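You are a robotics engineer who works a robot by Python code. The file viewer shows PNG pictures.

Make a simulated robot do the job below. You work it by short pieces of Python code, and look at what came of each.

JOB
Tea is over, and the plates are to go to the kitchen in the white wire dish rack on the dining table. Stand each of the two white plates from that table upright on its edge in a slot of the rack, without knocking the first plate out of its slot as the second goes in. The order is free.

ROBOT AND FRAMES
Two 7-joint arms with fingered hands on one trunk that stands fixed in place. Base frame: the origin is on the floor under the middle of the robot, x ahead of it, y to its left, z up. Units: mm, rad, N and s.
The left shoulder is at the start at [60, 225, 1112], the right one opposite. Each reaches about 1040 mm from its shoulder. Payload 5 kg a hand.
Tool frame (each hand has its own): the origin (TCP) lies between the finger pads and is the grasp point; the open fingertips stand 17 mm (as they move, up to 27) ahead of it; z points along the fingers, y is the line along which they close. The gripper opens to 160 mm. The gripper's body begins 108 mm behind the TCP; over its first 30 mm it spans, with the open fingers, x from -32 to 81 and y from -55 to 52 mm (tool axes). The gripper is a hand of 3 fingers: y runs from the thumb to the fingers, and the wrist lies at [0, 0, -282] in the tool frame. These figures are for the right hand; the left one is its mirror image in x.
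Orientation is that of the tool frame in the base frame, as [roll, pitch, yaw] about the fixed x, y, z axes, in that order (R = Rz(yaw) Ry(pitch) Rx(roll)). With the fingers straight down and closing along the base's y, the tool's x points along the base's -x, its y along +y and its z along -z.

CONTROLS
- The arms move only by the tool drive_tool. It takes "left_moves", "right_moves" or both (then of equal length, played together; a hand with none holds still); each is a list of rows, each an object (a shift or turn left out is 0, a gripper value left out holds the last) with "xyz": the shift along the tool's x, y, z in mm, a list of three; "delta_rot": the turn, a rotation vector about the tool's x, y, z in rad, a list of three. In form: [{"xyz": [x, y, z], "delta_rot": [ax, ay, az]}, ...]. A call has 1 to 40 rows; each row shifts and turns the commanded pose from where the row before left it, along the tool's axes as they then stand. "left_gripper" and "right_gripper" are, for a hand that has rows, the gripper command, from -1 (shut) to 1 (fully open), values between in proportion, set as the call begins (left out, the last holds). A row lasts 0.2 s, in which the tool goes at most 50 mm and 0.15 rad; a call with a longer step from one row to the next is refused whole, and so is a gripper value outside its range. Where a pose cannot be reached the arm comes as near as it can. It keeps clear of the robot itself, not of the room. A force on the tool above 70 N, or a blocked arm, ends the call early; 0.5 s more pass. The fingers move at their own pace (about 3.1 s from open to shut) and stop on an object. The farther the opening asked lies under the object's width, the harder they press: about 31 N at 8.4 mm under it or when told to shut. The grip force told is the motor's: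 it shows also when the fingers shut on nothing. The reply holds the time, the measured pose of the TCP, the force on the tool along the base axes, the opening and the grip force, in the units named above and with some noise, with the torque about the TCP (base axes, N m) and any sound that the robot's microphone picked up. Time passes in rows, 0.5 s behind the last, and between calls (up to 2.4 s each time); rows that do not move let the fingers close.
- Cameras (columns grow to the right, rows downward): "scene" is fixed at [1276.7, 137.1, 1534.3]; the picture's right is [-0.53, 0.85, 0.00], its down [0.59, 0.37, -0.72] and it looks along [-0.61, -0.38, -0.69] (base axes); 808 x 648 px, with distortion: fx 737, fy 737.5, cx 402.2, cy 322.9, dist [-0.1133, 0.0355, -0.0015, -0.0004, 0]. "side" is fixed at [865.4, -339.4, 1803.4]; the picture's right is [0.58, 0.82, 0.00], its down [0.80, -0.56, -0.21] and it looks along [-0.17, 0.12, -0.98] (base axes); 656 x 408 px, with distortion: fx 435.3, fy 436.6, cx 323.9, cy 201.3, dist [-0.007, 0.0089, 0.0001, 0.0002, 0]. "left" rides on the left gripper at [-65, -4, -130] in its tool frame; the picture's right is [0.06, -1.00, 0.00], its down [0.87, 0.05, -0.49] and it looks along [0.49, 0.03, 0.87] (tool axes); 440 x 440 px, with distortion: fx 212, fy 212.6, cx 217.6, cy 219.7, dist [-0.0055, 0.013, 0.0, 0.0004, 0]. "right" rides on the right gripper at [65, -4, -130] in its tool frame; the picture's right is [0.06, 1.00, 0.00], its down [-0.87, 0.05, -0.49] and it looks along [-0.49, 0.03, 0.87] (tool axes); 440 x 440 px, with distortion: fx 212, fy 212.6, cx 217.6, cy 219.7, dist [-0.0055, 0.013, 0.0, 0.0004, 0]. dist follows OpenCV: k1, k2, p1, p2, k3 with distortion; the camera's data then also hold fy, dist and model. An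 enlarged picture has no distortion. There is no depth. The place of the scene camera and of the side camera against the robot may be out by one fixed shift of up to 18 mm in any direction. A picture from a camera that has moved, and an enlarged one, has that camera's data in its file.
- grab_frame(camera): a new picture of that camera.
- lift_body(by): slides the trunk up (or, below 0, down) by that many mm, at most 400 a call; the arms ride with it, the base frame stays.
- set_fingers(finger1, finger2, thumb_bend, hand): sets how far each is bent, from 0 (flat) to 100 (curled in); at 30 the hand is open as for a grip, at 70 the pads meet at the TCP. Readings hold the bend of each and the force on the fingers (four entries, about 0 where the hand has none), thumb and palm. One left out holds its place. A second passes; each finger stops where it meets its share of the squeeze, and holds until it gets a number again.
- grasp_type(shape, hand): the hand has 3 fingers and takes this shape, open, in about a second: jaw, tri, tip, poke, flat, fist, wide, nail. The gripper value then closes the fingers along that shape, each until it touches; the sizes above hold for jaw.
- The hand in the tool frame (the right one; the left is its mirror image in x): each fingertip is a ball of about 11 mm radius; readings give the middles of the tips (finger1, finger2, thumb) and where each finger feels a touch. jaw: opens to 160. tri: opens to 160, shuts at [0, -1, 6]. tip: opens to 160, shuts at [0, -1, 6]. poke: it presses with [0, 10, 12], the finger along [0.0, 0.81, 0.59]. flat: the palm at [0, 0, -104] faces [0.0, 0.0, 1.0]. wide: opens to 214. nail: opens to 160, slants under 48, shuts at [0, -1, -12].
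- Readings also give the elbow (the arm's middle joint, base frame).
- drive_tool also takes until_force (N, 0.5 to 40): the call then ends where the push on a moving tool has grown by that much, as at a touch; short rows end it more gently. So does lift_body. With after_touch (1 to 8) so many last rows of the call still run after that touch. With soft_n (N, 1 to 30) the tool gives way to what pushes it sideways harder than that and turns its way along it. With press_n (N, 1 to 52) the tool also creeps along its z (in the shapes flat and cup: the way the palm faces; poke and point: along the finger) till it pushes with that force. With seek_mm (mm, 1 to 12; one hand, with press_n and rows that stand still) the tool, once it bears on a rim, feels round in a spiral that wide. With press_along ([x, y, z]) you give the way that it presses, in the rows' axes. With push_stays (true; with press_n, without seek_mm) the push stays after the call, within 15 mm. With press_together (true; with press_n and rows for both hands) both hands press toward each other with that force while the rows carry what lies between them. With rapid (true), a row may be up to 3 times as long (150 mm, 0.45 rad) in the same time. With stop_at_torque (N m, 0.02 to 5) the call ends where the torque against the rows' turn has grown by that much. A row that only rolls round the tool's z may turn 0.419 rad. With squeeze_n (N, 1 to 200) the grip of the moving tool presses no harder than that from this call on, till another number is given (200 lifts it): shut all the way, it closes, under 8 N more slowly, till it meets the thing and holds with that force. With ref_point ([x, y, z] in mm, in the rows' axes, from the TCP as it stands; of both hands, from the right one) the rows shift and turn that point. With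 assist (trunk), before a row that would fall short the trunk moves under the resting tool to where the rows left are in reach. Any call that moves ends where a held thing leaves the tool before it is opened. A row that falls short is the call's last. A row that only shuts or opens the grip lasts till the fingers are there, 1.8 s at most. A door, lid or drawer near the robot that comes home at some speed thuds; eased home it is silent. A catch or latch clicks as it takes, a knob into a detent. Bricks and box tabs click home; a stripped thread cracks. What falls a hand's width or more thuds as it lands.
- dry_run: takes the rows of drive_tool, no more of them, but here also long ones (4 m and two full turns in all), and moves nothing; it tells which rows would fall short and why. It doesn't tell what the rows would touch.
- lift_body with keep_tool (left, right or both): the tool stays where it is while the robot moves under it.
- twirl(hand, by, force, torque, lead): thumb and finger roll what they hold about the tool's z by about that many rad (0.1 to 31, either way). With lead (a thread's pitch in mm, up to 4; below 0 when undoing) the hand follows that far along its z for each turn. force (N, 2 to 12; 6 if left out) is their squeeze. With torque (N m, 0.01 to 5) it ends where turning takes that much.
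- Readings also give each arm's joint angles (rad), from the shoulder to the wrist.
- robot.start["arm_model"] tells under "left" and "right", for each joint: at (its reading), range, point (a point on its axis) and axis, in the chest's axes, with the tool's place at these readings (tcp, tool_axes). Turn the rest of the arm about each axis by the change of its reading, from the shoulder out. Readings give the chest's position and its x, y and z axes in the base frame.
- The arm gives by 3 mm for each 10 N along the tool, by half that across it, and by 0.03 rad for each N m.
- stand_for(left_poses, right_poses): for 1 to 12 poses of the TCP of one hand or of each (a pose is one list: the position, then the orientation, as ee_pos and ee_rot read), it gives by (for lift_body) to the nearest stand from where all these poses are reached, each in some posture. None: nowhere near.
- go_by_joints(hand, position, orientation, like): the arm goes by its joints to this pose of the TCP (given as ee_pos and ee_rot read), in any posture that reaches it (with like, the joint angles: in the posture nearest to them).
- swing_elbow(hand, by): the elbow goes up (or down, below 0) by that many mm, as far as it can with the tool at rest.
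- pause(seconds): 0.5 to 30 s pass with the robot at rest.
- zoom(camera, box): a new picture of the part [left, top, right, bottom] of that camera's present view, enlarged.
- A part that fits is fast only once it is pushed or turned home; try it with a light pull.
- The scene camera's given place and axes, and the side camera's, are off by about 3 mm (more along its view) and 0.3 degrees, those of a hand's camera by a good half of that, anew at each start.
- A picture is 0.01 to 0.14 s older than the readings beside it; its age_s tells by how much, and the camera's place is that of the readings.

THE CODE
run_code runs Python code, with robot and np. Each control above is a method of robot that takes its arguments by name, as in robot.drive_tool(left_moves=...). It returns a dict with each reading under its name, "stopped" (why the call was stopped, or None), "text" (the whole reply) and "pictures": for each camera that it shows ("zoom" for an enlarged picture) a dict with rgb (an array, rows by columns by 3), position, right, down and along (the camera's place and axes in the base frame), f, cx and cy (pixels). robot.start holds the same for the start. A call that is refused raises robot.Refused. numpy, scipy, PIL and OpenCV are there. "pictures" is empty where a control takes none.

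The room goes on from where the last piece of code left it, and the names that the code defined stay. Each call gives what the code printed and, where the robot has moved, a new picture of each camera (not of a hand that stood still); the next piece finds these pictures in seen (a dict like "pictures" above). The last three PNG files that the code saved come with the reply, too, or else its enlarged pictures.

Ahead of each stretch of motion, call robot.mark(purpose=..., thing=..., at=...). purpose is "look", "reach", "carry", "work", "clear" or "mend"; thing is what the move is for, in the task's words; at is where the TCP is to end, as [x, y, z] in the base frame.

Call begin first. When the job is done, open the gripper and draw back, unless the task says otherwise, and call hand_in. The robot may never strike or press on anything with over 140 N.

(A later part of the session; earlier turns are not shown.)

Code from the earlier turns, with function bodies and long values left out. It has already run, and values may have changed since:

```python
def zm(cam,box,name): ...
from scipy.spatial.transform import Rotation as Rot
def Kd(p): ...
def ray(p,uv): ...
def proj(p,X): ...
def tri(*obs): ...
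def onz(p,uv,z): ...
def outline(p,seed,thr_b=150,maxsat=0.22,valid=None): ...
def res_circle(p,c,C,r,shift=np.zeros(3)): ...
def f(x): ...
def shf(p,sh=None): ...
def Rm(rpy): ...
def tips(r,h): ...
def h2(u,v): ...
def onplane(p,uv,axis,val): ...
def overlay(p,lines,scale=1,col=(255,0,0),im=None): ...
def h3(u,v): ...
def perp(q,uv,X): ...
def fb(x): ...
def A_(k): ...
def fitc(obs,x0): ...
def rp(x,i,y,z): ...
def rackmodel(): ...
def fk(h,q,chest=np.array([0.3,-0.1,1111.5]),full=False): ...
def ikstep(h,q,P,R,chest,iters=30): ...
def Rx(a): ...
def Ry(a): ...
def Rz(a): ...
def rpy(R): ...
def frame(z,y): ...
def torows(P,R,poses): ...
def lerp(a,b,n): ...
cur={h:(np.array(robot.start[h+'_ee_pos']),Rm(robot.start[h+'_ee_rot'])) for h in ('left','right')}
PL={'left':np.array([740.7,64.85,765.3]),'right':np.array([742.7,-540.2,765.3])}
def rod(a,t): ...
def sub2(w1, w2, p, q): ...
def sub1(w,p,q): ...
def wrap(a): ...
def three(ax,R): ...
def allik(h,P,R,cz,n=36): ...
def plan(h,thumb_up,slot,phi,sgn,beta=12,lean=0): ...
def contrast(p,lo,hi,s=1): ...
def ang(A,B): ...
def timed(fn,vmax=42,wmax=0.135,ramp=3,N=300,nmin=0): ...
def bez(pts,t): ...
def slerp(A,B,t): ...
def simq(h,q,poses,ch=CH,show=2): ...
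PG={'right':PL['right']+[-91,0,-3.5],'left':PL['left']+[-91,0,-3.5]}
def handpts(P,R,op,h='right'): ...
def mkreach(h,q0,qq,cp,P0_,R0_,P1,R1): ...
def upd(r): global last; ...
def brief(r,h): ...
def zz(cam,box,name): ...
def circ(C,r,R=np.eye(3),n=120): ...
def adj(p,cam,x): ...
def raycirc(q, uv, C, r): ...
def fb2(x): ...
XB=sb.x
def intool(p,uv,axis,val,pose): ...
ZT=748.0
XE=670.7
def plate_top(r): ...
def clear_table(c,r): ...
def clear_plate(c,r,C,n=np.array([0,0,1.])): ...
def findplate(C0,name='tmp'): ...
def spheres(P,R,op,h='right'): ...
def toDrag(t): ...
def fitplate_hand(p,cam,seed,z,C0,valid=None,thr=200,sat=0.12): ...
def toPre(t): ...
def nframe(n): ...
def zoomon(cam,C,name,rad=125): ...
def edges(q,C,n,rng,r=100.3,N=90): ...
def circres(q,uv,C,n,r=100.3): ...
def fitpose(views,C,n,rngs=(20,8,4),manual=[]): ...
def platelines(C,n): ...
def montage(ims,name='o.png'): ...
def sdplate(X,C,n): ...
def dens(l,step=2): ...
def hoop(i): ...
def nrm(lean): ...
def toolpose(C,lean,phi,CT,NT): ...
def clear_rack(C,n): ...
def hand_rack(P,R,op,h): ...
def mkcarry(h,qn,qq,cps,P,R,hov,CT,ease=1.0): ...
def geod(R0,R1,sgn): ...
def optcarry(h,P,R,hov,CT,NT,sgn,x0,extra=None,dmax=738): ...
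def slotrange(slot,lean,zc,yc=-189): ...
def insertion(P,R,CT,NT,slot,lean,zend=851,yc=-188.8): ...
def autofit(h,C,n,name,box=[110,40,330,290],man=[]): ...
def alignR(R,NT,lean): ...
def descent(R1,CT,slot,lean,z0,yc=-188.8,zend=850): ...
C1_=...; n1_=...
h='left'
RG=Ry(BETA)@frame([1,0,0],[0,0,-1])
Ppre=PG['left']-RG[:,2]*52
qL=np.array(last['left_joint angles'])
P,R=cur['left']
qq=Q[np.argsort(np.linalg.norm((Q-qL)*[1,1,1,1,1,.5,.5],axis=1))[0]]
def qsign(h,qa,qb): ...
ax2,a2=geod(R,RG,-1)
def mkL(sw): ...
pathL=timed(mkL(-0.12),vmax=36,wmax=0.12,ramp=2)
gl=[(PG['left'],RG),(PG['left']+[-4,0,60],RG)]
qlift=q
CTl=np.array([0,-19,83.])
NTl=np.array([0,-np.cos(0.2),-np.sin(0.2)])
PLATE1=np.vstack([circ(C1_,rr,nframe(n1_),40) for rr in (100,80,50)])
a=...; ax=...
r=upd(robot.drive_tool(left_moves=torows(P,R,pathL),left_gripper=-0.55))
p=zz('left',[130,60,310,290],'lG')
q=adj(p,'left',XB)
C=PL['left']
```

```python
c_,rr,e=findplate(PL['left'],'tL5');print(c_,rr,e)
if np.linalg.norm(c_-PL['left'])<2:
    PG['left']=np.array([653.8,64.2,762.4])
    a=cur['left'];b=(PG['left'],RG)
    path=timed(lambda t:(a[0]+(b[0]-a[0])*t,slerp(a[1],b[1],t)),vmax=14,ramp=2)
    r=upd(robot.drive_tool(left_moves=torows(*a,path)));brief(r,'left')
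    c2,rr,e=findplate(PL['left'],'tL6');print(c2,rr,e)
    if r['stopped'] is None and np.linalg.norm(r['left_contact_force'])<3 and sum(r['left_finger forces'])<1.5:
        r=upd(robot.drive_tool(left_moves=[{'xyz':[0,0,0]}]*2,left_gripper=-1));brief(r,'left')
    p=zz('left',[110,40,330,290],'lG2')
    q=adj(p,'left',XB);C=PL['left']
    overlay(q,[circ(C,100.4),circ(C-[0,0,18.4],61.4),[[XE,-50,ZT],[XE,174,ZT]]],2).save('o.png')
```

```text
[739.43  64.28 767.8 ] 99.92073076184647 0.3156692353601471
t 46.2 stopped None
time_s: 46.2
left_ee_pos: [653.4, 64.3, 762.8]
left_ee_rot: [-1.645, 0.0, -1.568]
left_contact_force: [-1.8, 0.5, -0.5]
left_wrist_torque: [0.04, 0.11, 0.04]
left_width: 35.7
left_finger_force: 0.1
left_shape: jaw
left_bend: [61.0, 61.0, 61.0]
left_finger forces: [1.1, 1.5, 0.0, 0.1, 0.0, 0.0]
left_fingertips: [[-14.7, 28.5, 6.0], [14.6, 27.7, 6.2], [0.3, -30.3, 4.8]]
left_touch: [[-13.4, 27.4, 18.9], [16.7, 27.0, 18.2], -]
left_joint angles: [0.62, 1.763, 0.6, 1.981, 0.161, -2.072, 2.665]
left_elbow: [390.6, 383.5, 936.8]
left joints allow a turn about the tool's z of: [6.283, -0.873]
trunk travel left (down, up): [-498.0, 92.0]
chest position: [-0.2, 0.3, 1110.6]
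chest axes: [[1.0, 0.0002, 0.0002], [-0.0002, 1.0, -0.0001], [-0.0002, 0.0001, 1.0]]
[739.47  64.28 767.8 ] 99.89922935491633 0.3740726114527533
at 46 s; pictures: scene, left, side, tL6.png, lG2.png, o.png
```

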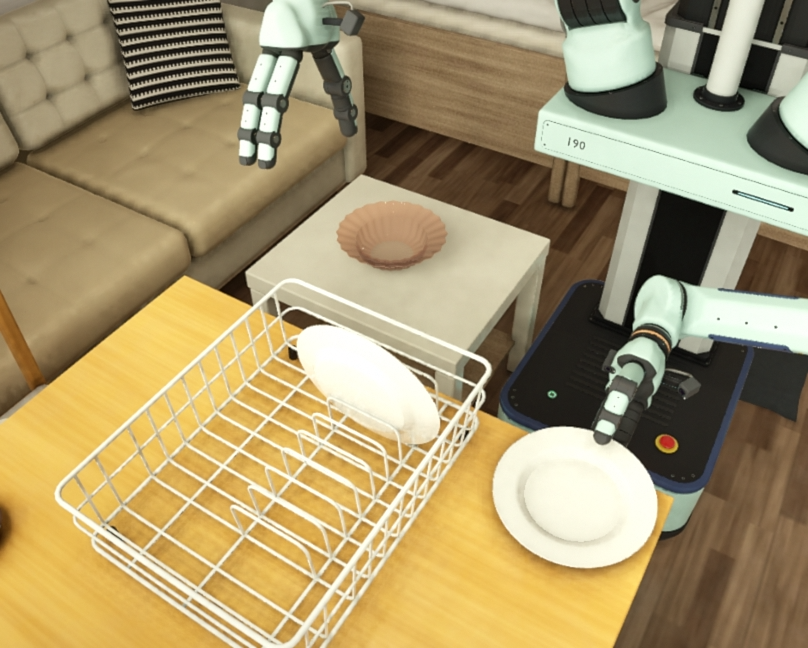

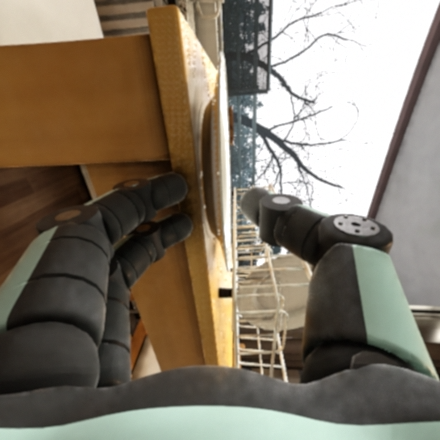

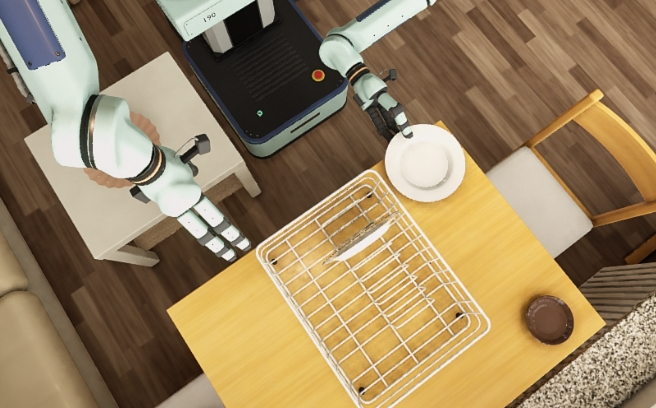

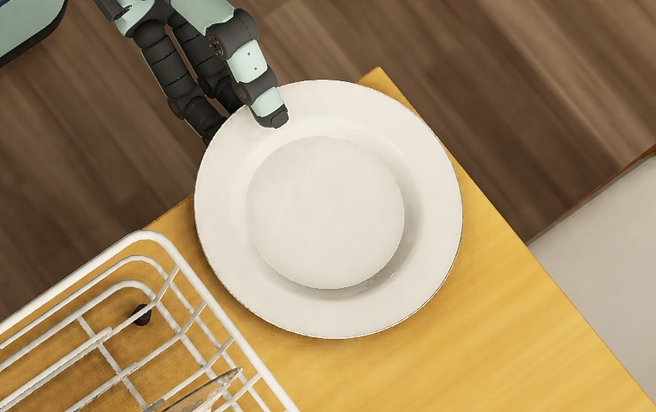

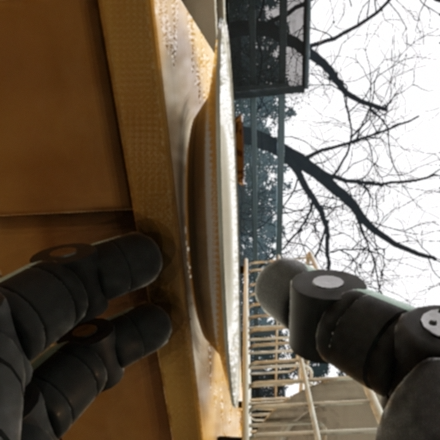

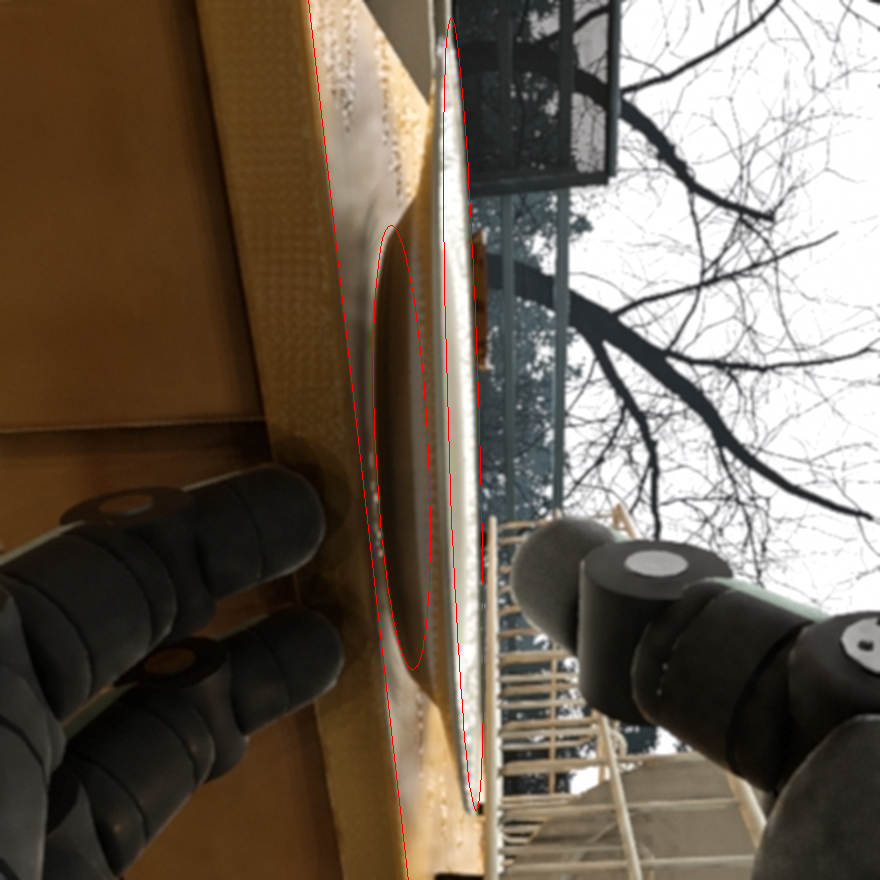

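```python
r=upd(robot.drive_tool(left_moves=[{'xyz':[0,0,-1.6]}]+[{'xyz':[0,0,0]}]*5,left_gripper=-1));brief(r,'left')
P,R=cur['left'];C=PL['left']+[0,0,3];n=Ry(-3)@[0,0,1.]
V,qh=autofit('left',C,n,'lG3')
C,n,e,E=fitpose(V,C,n);print(C,n,e)
CT=R.T@(C-P);NT=R.T@n;print('in tool',CT,NT,np.degrees(np.arcsin(NT[2])))
montage([overlay(q,platelines(C,n)[:1]) for q in V]+[overlay(qh,platelines(C,n),2)])
```

```text
t 47.9 stopped None
time_s: 47.9
left_ee_pos: [653.4, 64.5, 763.0]
left_ee_rot: [-1.643, 0.002, -1.57]
left_contact_force: [0.6, 0.2, 0.2]
left_mean force: [-2.36, -0.11, -0.38]
left_wrist_torque: [0.02, 0.01, -0.02]
left_width: 3.1
left_finger_force: 11.6
left_shape: jaw
left_bend: [70.0, 70.0, 67.0]
left_finger forces: [0.1, 0.3, 0.1, 0.0, 0.0, 0.0]
left_fingertips: [[-15.1, 9.1, 7.0], [15.0, 9.1, 6.6], [-0.2, -18.2, 5.6]]
left_joint angles: [0.621, 1.763, 0.6, 1.981, 0.159, -2.072, 2.667]
left_elbow: [393.4, 382.5, 937.4]
left joints allow a turn about the tool's z of: [6.283, -0.873]
trunk travel left (down, up): [-498.0, 92.0]
chest position: [0.2, 0.2, 1110.6]
chest axes: [[1.0, 0.0, -0.0001], [0.0, 1.0, 0.0], [0.0001, 0.0, 1.0]]
[739.75  63.95 767.99] [0. 0. 1.] 0.19137166996949873
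in tool [  0.61 -11.2   85.76] [-0.   -1.   -0.07] -3.9396758512296617
at 48 s; pictures: scene, left, side, lG3.png
```

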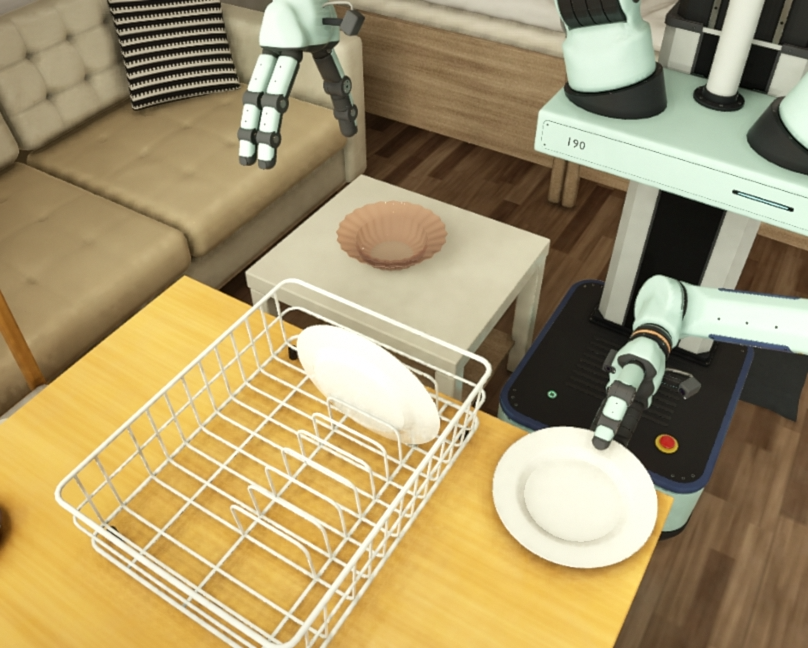

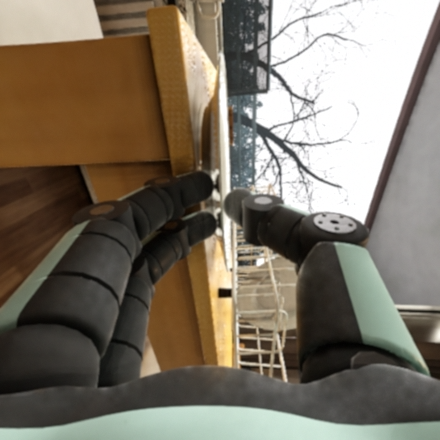

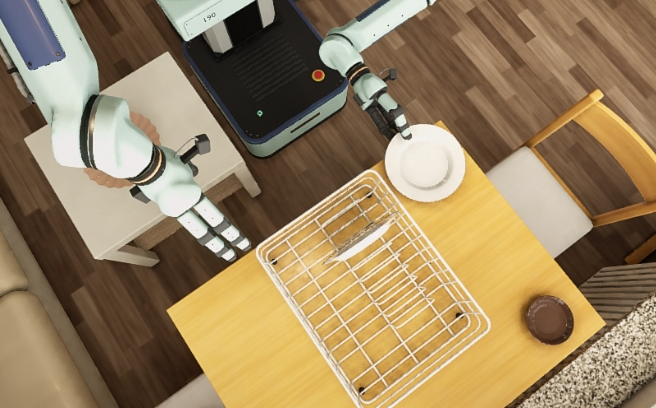

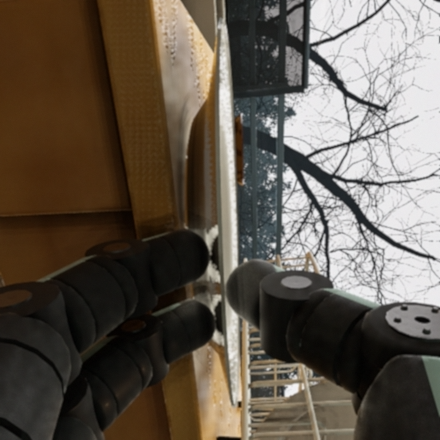

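```python
r=upd(robot.pause(seconds=0.5));brief(r,'left')
P,R=cur['left']
V,qh=autofit('left',C,n,'lG4')
C,n,e,E=fitpose(V,C,n);print(C,n,e)
CT=R.T@(C-P);NT=R.T@n;print('in tool',CT,NT,np.degrees(np.arcsin(NT[2])))
```

```text
t 48.4 stopped None
time_s: 48.4
left_ee_pos: [653.7, 64.3, 763.1]
left_ee_rot: [-1.644, 0.002, -1.57]
left_contact_force: [1.4, 0.3, 0.5]
left_mean force: [0.71, 0.22, 0.78]
left_wrist_torque: [0.0, 0.08, 0.01]
left_width: 2.1
left_finger_force: 30.8
left_shape: jaw
left_bend: [71.0, 71.0, 68.0]
left_finger forces: [11.8, 13.1, 0.0, 0.0, 26.4, 0.0]
left_fingertips: [[-14.9, 7.2, 4.6], [15.1, 6.9, 4.7], [0.4, -12.0, 3.4]]
left_touch: [[-15.1, -1.0, 7.0], [14.7, -0.8, 6.7], [0.5, -5.4, 2.7]]
left_joint angles: [0.62, 1.761, 0.6, 1.981, 0.161, -2.07, 2.665]
left_elbow: [387.8, 382.2, 938.2]
trunk travel left (down, up): [-498.0, 92.0]
chest position: [0.1, 0.1, 1110.6]
chest axes: [[1.0, 0.0, -0.0001], [0.0, 1.0, 0.0001], [0.0001, -0.0001, 1.0]]
[738.99  64.08 768.34] [ 0. -0.  1.] 0.19573923180038832
in tool [  0.28 -11.47  84.68] [-0.   -1.   -0.07] -4.167931678018694
at 48 s; pictures: scene, side, lG4.png
```

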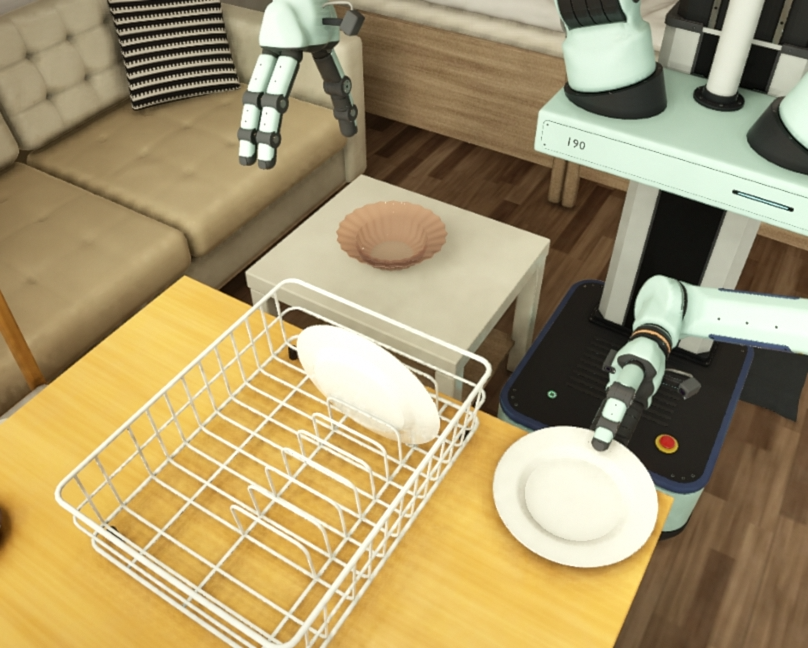

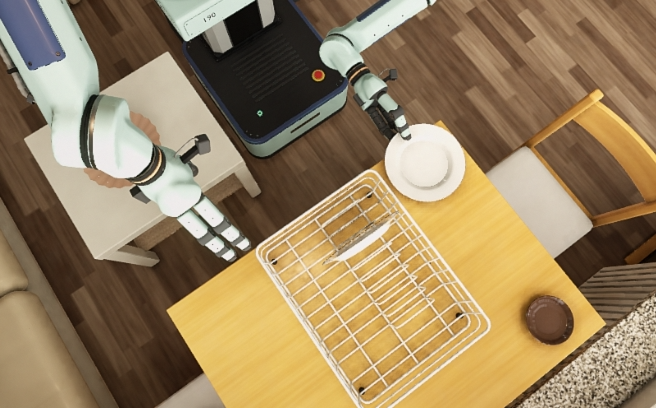

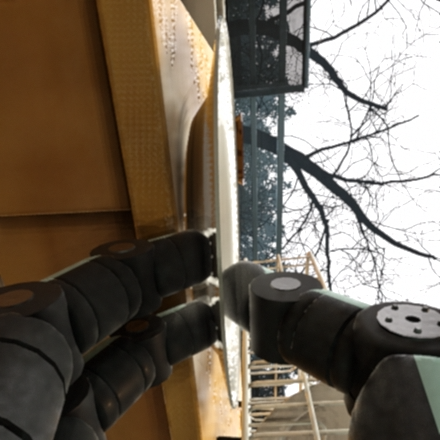

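```python
a=cur['left'];b=(a[0]+[-4,2,55],a[1])
robot.mark(purpose='carry',thing='left white plate to a slot of the dish rack',at=[745.,-150.,950.])
path=timed(lambda t:(a[0]+(b[0]-a[0])*t,a[1]),vmax=15,ramp=3)
r=upd(robot.drive_tool(left_moves=torows(*a,path)));brief(r,'left')
P,R=cur['left'];n=Ry(3)@R@NT;C=P+Ry(3)@R@CT
V,qh=autofit('left',C,n,'lG5')
C,n,e,E=fitpose(V,C,n,rngs=(30,15,8,4));print(C,n,e)
CT=R.T@(C-P);NT=R.T@n;print('in tool',CT,NT,np.degrees(np.arcsin(NT[2])))
montage([overlay(q,platelines(C,n)[:1]) for q in V]+[overlay(qh,platelines(C,n),2)])
```

```text
t 50.1 stopped None
time_s: 50.1
left_ee_pos: [648.7, 65.7, 817.3]
left_ee_rot: [-1.638, -0.004, -1.571]
left_contact_force: [0.6, -0.3, -2.2]
left_wrist_torque: [0.02, 0.27, 0.05]
left_width: 2.0
left_finger_force: 30.8
left_shape: jaw
left_bend: [71.0, 71.0, 68.0]
left_finger forces: [14.9, 15.5, 0.0, 0.0, 27.6, 0.0]
left_fingertips: [[-14.9, 7.2, 4.6], [15.1, 6.9, 4.7], [0.4, -12.0, 3.4]]
left_touch: [[-15.1, -0.2, 7.7], [14.0, -0.4, 8.2], [0.5, -4.9, 2.0]]
left_joint angles: [0.642, 1.703, 0.682, 2.112, 0.22, -2.11, 2.599]
left_elbow: [389.8, 399.9, 959.6]
left joints allow a turn about the tool's z of: [6.283, -1.047]
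trunk travel left (down, up): [-498.0, 92.0]
chest position: [1.0, 0.3, 1111.4]
chest axes: [[1.0, 0.0, -0.0003], [0.0, 1.0, 0.0001], [0.0003, -0.0001, 1.0]]
[734.36  67.14 818.15] [0.06 0.01 1.  ] 0.2200984089984388
in tool [-1.46 -6.6  85.4 ] [-0.01 -1.   -0.01] -0.6100799290129735
at 50 s; pictures: scene, left, side, lG5.png
```

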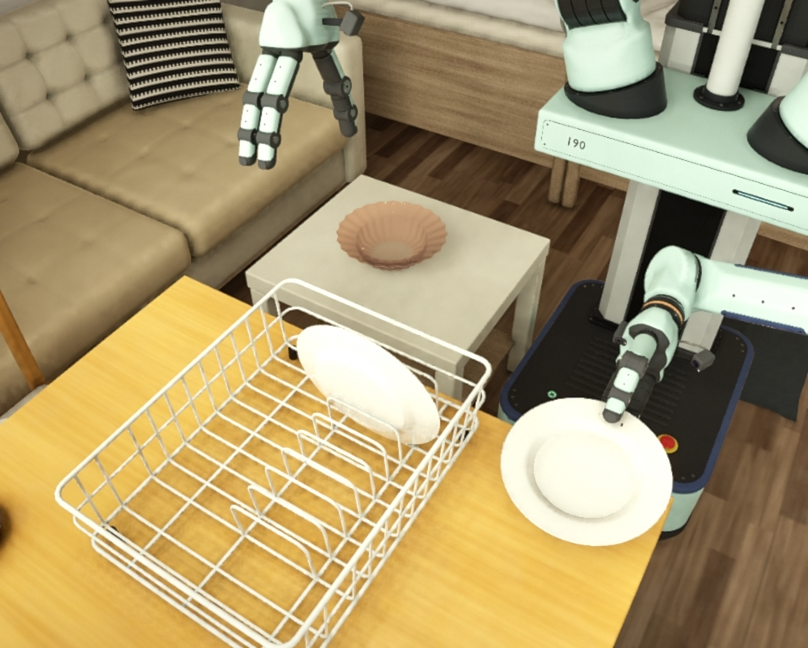

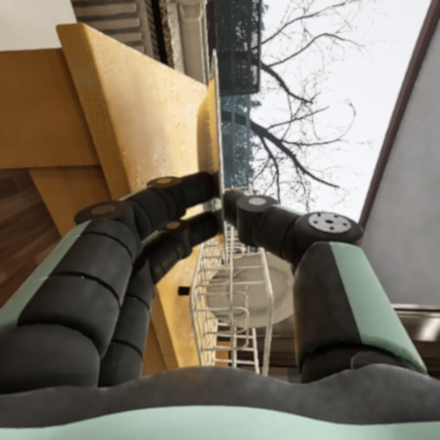

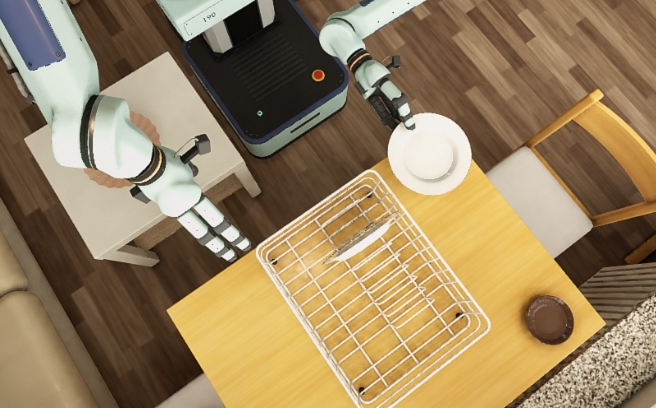

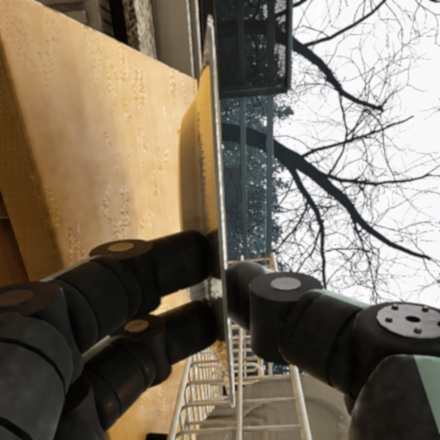

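```python
def rotin(CT,NT,deg):
    Rr=Rx(deg);pv=np.array([0,-2,5.]);return pv+Rr@(CT-pv),Rr@NT
CT8,NT8=rotin(CT,NT,8);print(CT8,NT8)
PLATE1=np.vstack([circ(C1_,rr,nframe(n1_),60) for rr in (100,80,50)])
hovL=toolpose(np.array([XB[27]+19,-188.5,969]),2,-26,CT8,NT8);print(hovL[0],np.linalg.norm(hovL[0]-282*hovL[1][:,2]-[60,225,1110]))
CT4,NT4=rotin(CT,NT,4)
fL=optcarry('left',P,R,hovL,CT4,NT4,-1,np.array([735,60,1060,715,-200,1015,10,65.]),extra=PLATE1)
pathC=timed(fL,vmax=35,wmax=0.12,ramp=3);print(len(pathC))
qL=np.array(last['left_joint angles']);q=simq('left',qL,pathC,show=3)
for dg in (-3,4,14):
    c_,n_=rotin(CT,NT,dg)
    print(dg,'rack',[round(clear_rack(p+r_@c_,r_@n_)) for p,r_ in pathC]);print('   plate',[round(sdplate(PLATE1,p+r_@c_,r_@n_).min()) for p,r_ in pathC])
print('hand-plate1',[round(clear_plate(*spheres(p,r_,3,'left'),C1_,n1_).min()) for p,r_ in pathC[-8:]])
fin=toolpose(np.array([XB[27]+11,-188.5,874]),2,-26,CT8,NT8)
print('final hand-plate1',[clear_plate(*spheres(*fin,op,'left'),C1_,n1_).min().round() for op in (3,30,46)],'hand-rack',[hand_rack(*fin,op,'left').round() for op in (3,46)])
rows=torows(P,R,pathC);d=robot.dry_run(left_moves=rows+torows(*hovL,[fin]));print(d['text'])
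```

```text
[ -1.46 -17.75  83.98] [-0.01 -0.99 -0.15]
[ 752.04 -150.93 1045.81] 732.241715062472
[ 714.65   74.09 1055.11  712.01 -214.83 1033.74   12.61   65.66] 413.97298905941915 161.72491087575764 [ 0.72 -0.15 -0.68]
28
0 [648.  67. 826.] [ 1.   -0.01 -0.07] [ 0.66  1.7   0.7   2.13  0.21 -2.1   2.56] dq 0.04 0.0 [367.  69. 844.]
3 [642.  66. 900.] [ 0.99 -0.14 -0.05] [ 0.65  1.49  0.73  2.3   0.22 -1.97  2.37] dq 0.11 0.0 [364. 106. 913.]
6 [643.  46. 961.] [ 0.93 -0.36 -0.06] [ 0.57  1.17  0.69  2.38  0.14 -1.64  2.2 ] dq 0.12 0.0 [381. 147. 977.]
9 [652.  19. 996.] [ 0.83 -0.54 -0.12] [ 0.48  0.91  0.61  2.33 -0.06 -1.22  2.06] dq 0.15 0.0 [ 419.  172. 1031.]
12 [ 666.  -13. 1021.] [ 0.69 -0.68 -0.24] [ 0.39  0.76  0.57  2.2  -0.34 -0.77  1.96] dq 0.15 0.0 [ 471.  179. 1088.]
15 [ 684.  -47. 1039.] [ 0.54 -0.75 -0.39] [ 0.36  0.75  0.67  1.99 -0.76 -0.28  1.92] dq 0.18 0.0 [ 533.  164. 1148.]
18 [ 704.  -82. 1050.] [ 0.38 -0.74 -0.55] [ 0.44  0.97  1.05  1.72 -1.13  0.42  1.56] dq 0.22 0.0 [ 595.  127. 1205.]
21 [ 724. -116. 1055.] [ 0.25 -0.66 -0.71] [ 0.24  1.07  1.07  1.39 -1.13  0.89  1.05] dq 0.16 0.0 [ 653.   69. 1255.]
24 [ 743. -143. 1051.] [ 0.15 -0.51 -0.85] [-0.02  1.15  0.95  1.   -1.2   1.3   0.57] dq 0.16 0.0 [ 700.    1. 1289.]
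27 [ 752. -151. 1046.] [ 0.12 -0.42 -0.9 ] [-0.17  1.21  0.85  0.75 -1.25  1.5   0.3 ] dq 0.05 0.0 [ 719.  -33. 1299.]
-3 rack [62, 52, 39, 31, 31, 36, 42, 47, 49, 50, 50, 50, 48, 46, 44, 42, 40, 39, 38, 38, 40, 43, 42, 36, 30, 26, 23, 23]
   plate [81, 78, 74, 68, 63, 57, 51, 46, 40, 35, 31, 27, 24, 23, 22, 22, 23, 24, 26, 27, 29, 30, 30, 29, 27, 25, 23, 22]
4 rack [55, 46, 36, 34, 40, 46, 52, 57, 59, 60, 60, 59, 57, 54, 51, 48, 44, 41, 38, 36, 34, 34, 37, 36, 31, 26, 22, 20]
   plate [78, 76, 72, 68, 64, 59, 55, 50, 46, 43, 40, 38, 37, 37, 38, 39, 41, 43, 45, 47, 46, 46, 45, 44, 43, 41, 39, 38]
14 rack [46, 40, 37, 42, 51, 58, 65, 70, 73, 74, 74, 73, 70, 67, 64, 59, 55, 49, 44, 39, 33, 28, 24, 22, 24, 27, 24, 21]
   plate [76, 75, 74, 73, 71, 69, 66, 64, 62, 61, 60, 60, 61, 62, 64, 66, 68, 68, 68, 68, 68, 68, 67, 66, 64, 63, 59, 57]
hand-plate1 [117, 110, 102, 95, 88, 82, 78, 76]
final hand-plate1 [np.float64(24.0), np.float64(16.0), np.float64(12.0)] hand-rack [np.float64(70.0), np.float64(60.0)]
every row is in reach
left fingertips at the last pose, as now bent (base frame): [[752.0, -166.0, 953.0], [752.0, -138.0, 940.0], [732.0, -153.0, 945.0]]
at 50 s; pictures: scene, side
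```

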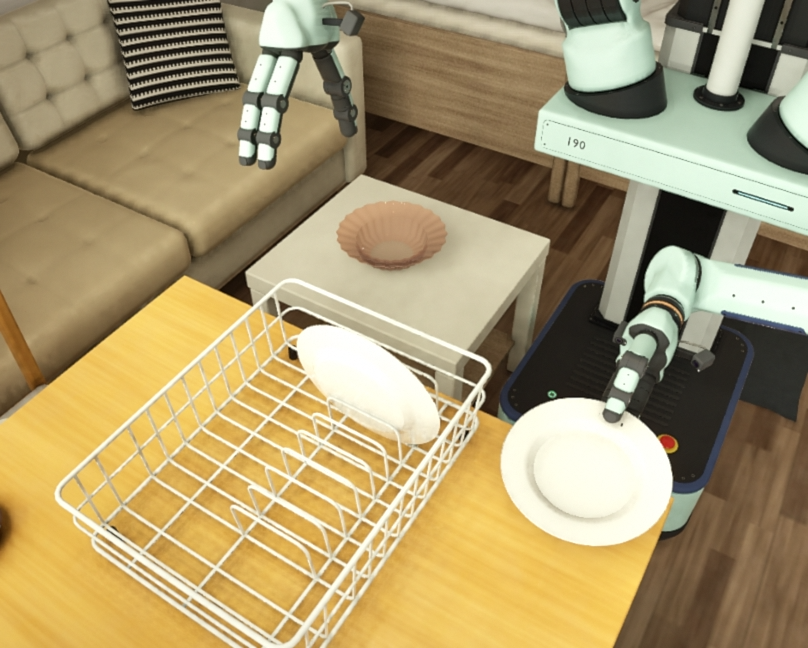

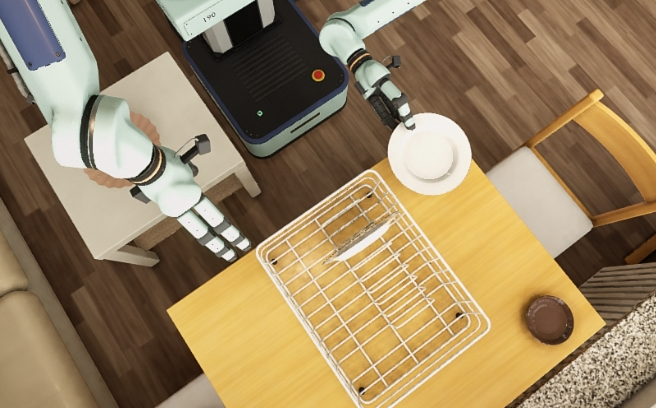

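```python
r=upd(robot.drive_tool(left_moves=rows));brief(r,'left')
P,R=cur['left'];C=P+R@CT8;n=R@NT8
V,qh=autofit('left',C,n,'lG6')
print(C,n)
montage([overlay(q,platelines(C,n)[:1]) for q in V],'o2.png');overlay(qh,platelines(C,n)[:1]+rackmodel(),3).save('o.png')
```

```text
t 56.6 stopped None
time_s: 56.6
left_ee_pos: [752.6, -151.0, 1046.4]
left_ee_rot: [3.024, 0.442, 1.58]
left_contact_force: [0.2, -1.1, -2.0]
left_wrist_torque: [0.08, -0.03, 0.05]
left_width: 1.6
left_finger_force: 31.5
left_shape: jaw
left_bend: [71.0, 72.0, 69.0]
left_finger forces: [11.8, 13.6, 0.1, 0.1, 26.1, 0.0]
left_fingertips: [[-14.9, 7.2, 4.6], [15.2, 5.9, 5.4], [-0.2, -11.4, 4.3]]
left_touch: [[-14.9, 0.9, 4.2], [15.4, -1.3, 5.1], [0.3, -3.8, 3.0]]
left_joint angles: [-0.166, 1.213, 0.876, 0.749, -1.269, 1.508, 0.3]
left_elbow: [437.5, 178.0, 1249.9]
left joints allow a turn about the tool's z of: [3.316, -2.793]
trunk travel left (down, up): [-498.0, 92.0]
chest position: [0.0, -0.2, 1108.0]
chest axes: [[1.0, 0.0, -0.0004], [0.0, 1.0, 0.0002], [0.0004, -0.0002, 1.0]]
[ 745.18 -188.95  969.75] [-1.   -0.    0.03]
at 57 s; pictures: scene, left, side, lG6.png, o2.png, o.png
```

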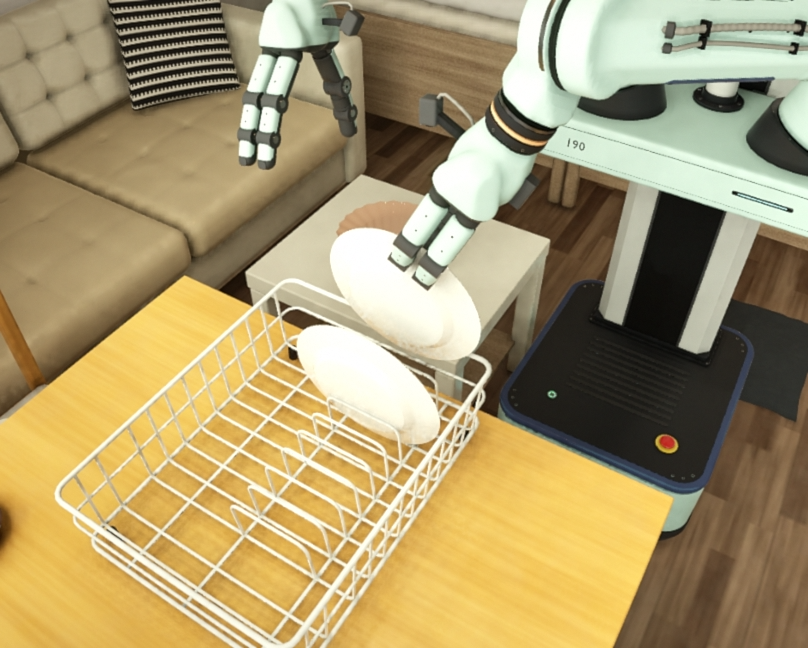

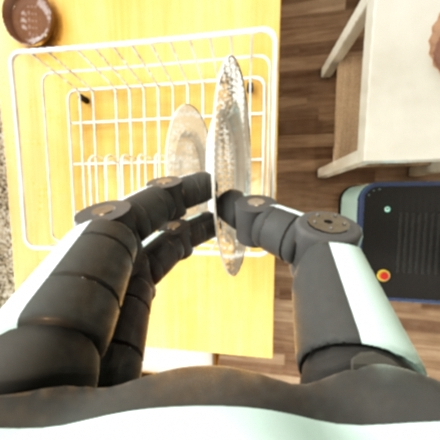

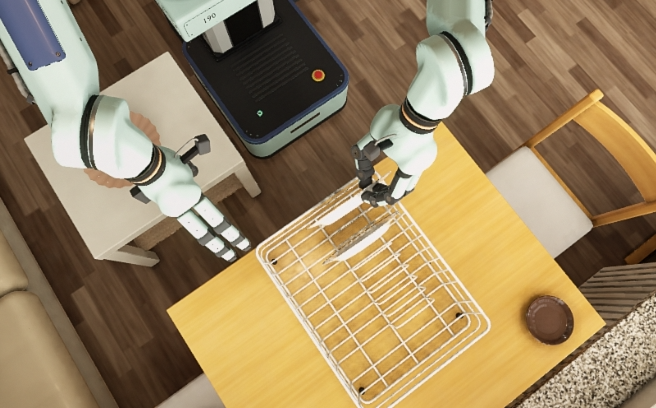

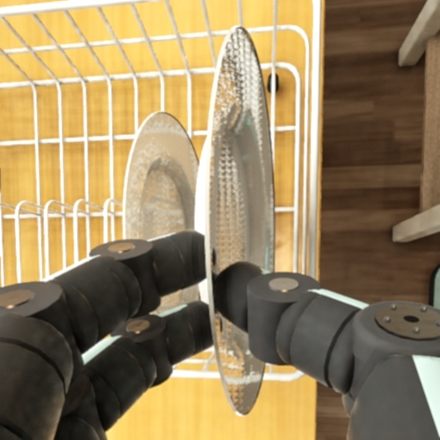

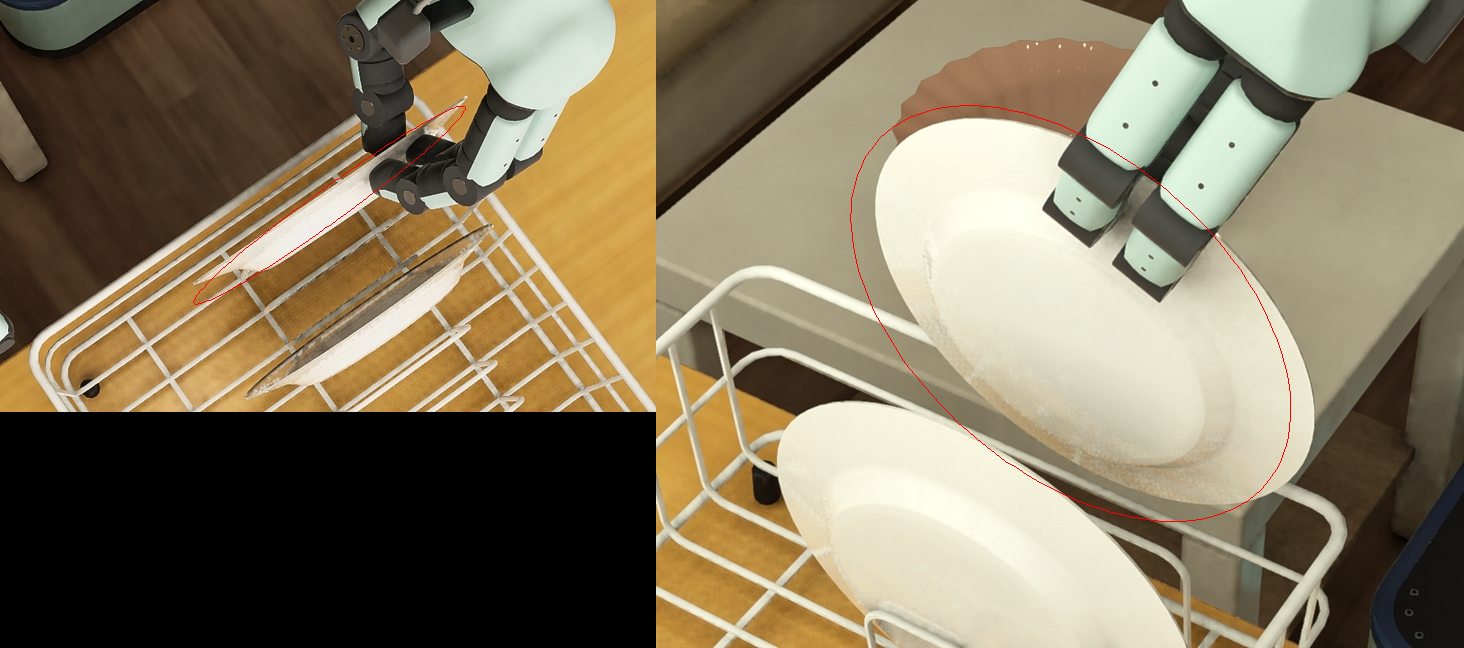

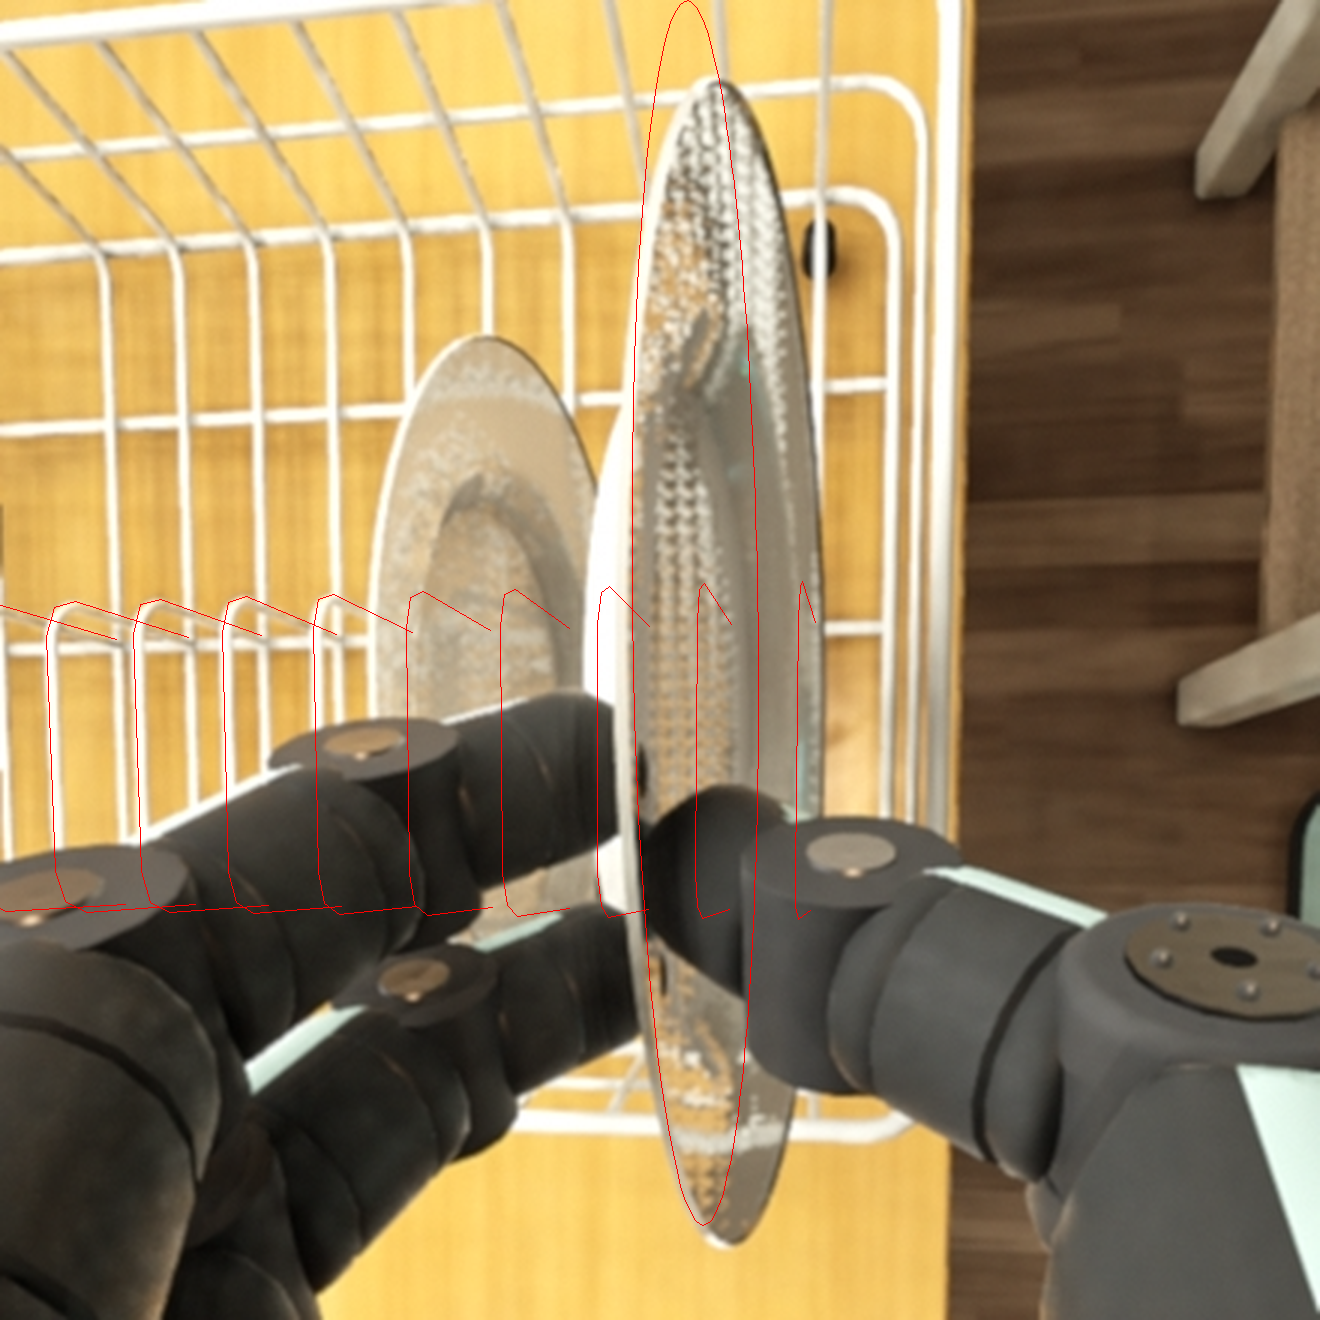

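```python
Cg=C+[-8,5,-2];ng=Ry(4)@n
man=[(qh,np.array([h3(*u) for u in [(718,78),(660,170),(632,350),(622,600),(626,850),(655,1100),(690,1205),(730,1247),(775,1180),(797,1095),(824,700),(815,450),(795,250),(760,125)]])),(V[0],np.array([(194,284),(467,97)],float))]
Ca,na,e,E=fitpose([V[1]],Cg,ng,rngs=(20,10,4),manual=man);print('then',Ca,na,e,np.degrees(np.arcsin(na[2])))
print('hand only',fitpose([],Ca,na,rngs=(4,4),manual=man[:1])[:3])
print('scene only',fitpose([V[1]],Ca,na,rngs=(4,4))[:3])
V,qh=autofit('left',Ca,na,'lG7')
Cf,nf,e,E=fitpose([V[1]],Ca,na,rngs=(10,6,4));print('now',Cf,nf,e,np.degrees(np.arcsin(nf[2])))
montage([overlay(q,platelines(Cf,nf)[:1]+rackmodel()) for q in V],'o2.png');overlay(qh,platelines(Cf,nf)[:1]+platelines(C1_,n1_)[:1],3).save('o.png')
```

```text
then [ 736.91 -182.85  967.83] [-0.99  0.01  0.13] 0.04368129055984582 7.550857552118024
hand only (array([ 737.16, -183.06,  963.92]), array([-0.99,  0.01,  0.14]), np.float64(0.22603227433124573))
scene only (array([ 736.86, -182.87,  967.79]), array([-0.99,  0.01,  0.13]), np.float64(0.03137591532652095))
now [ 736.78 -182.93  967.72] [-0.99  0.01  0.13] 0.05534204734161108 7.596418290947578
at 57 s; pictures: lG7.png, o2.png, o.png
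```

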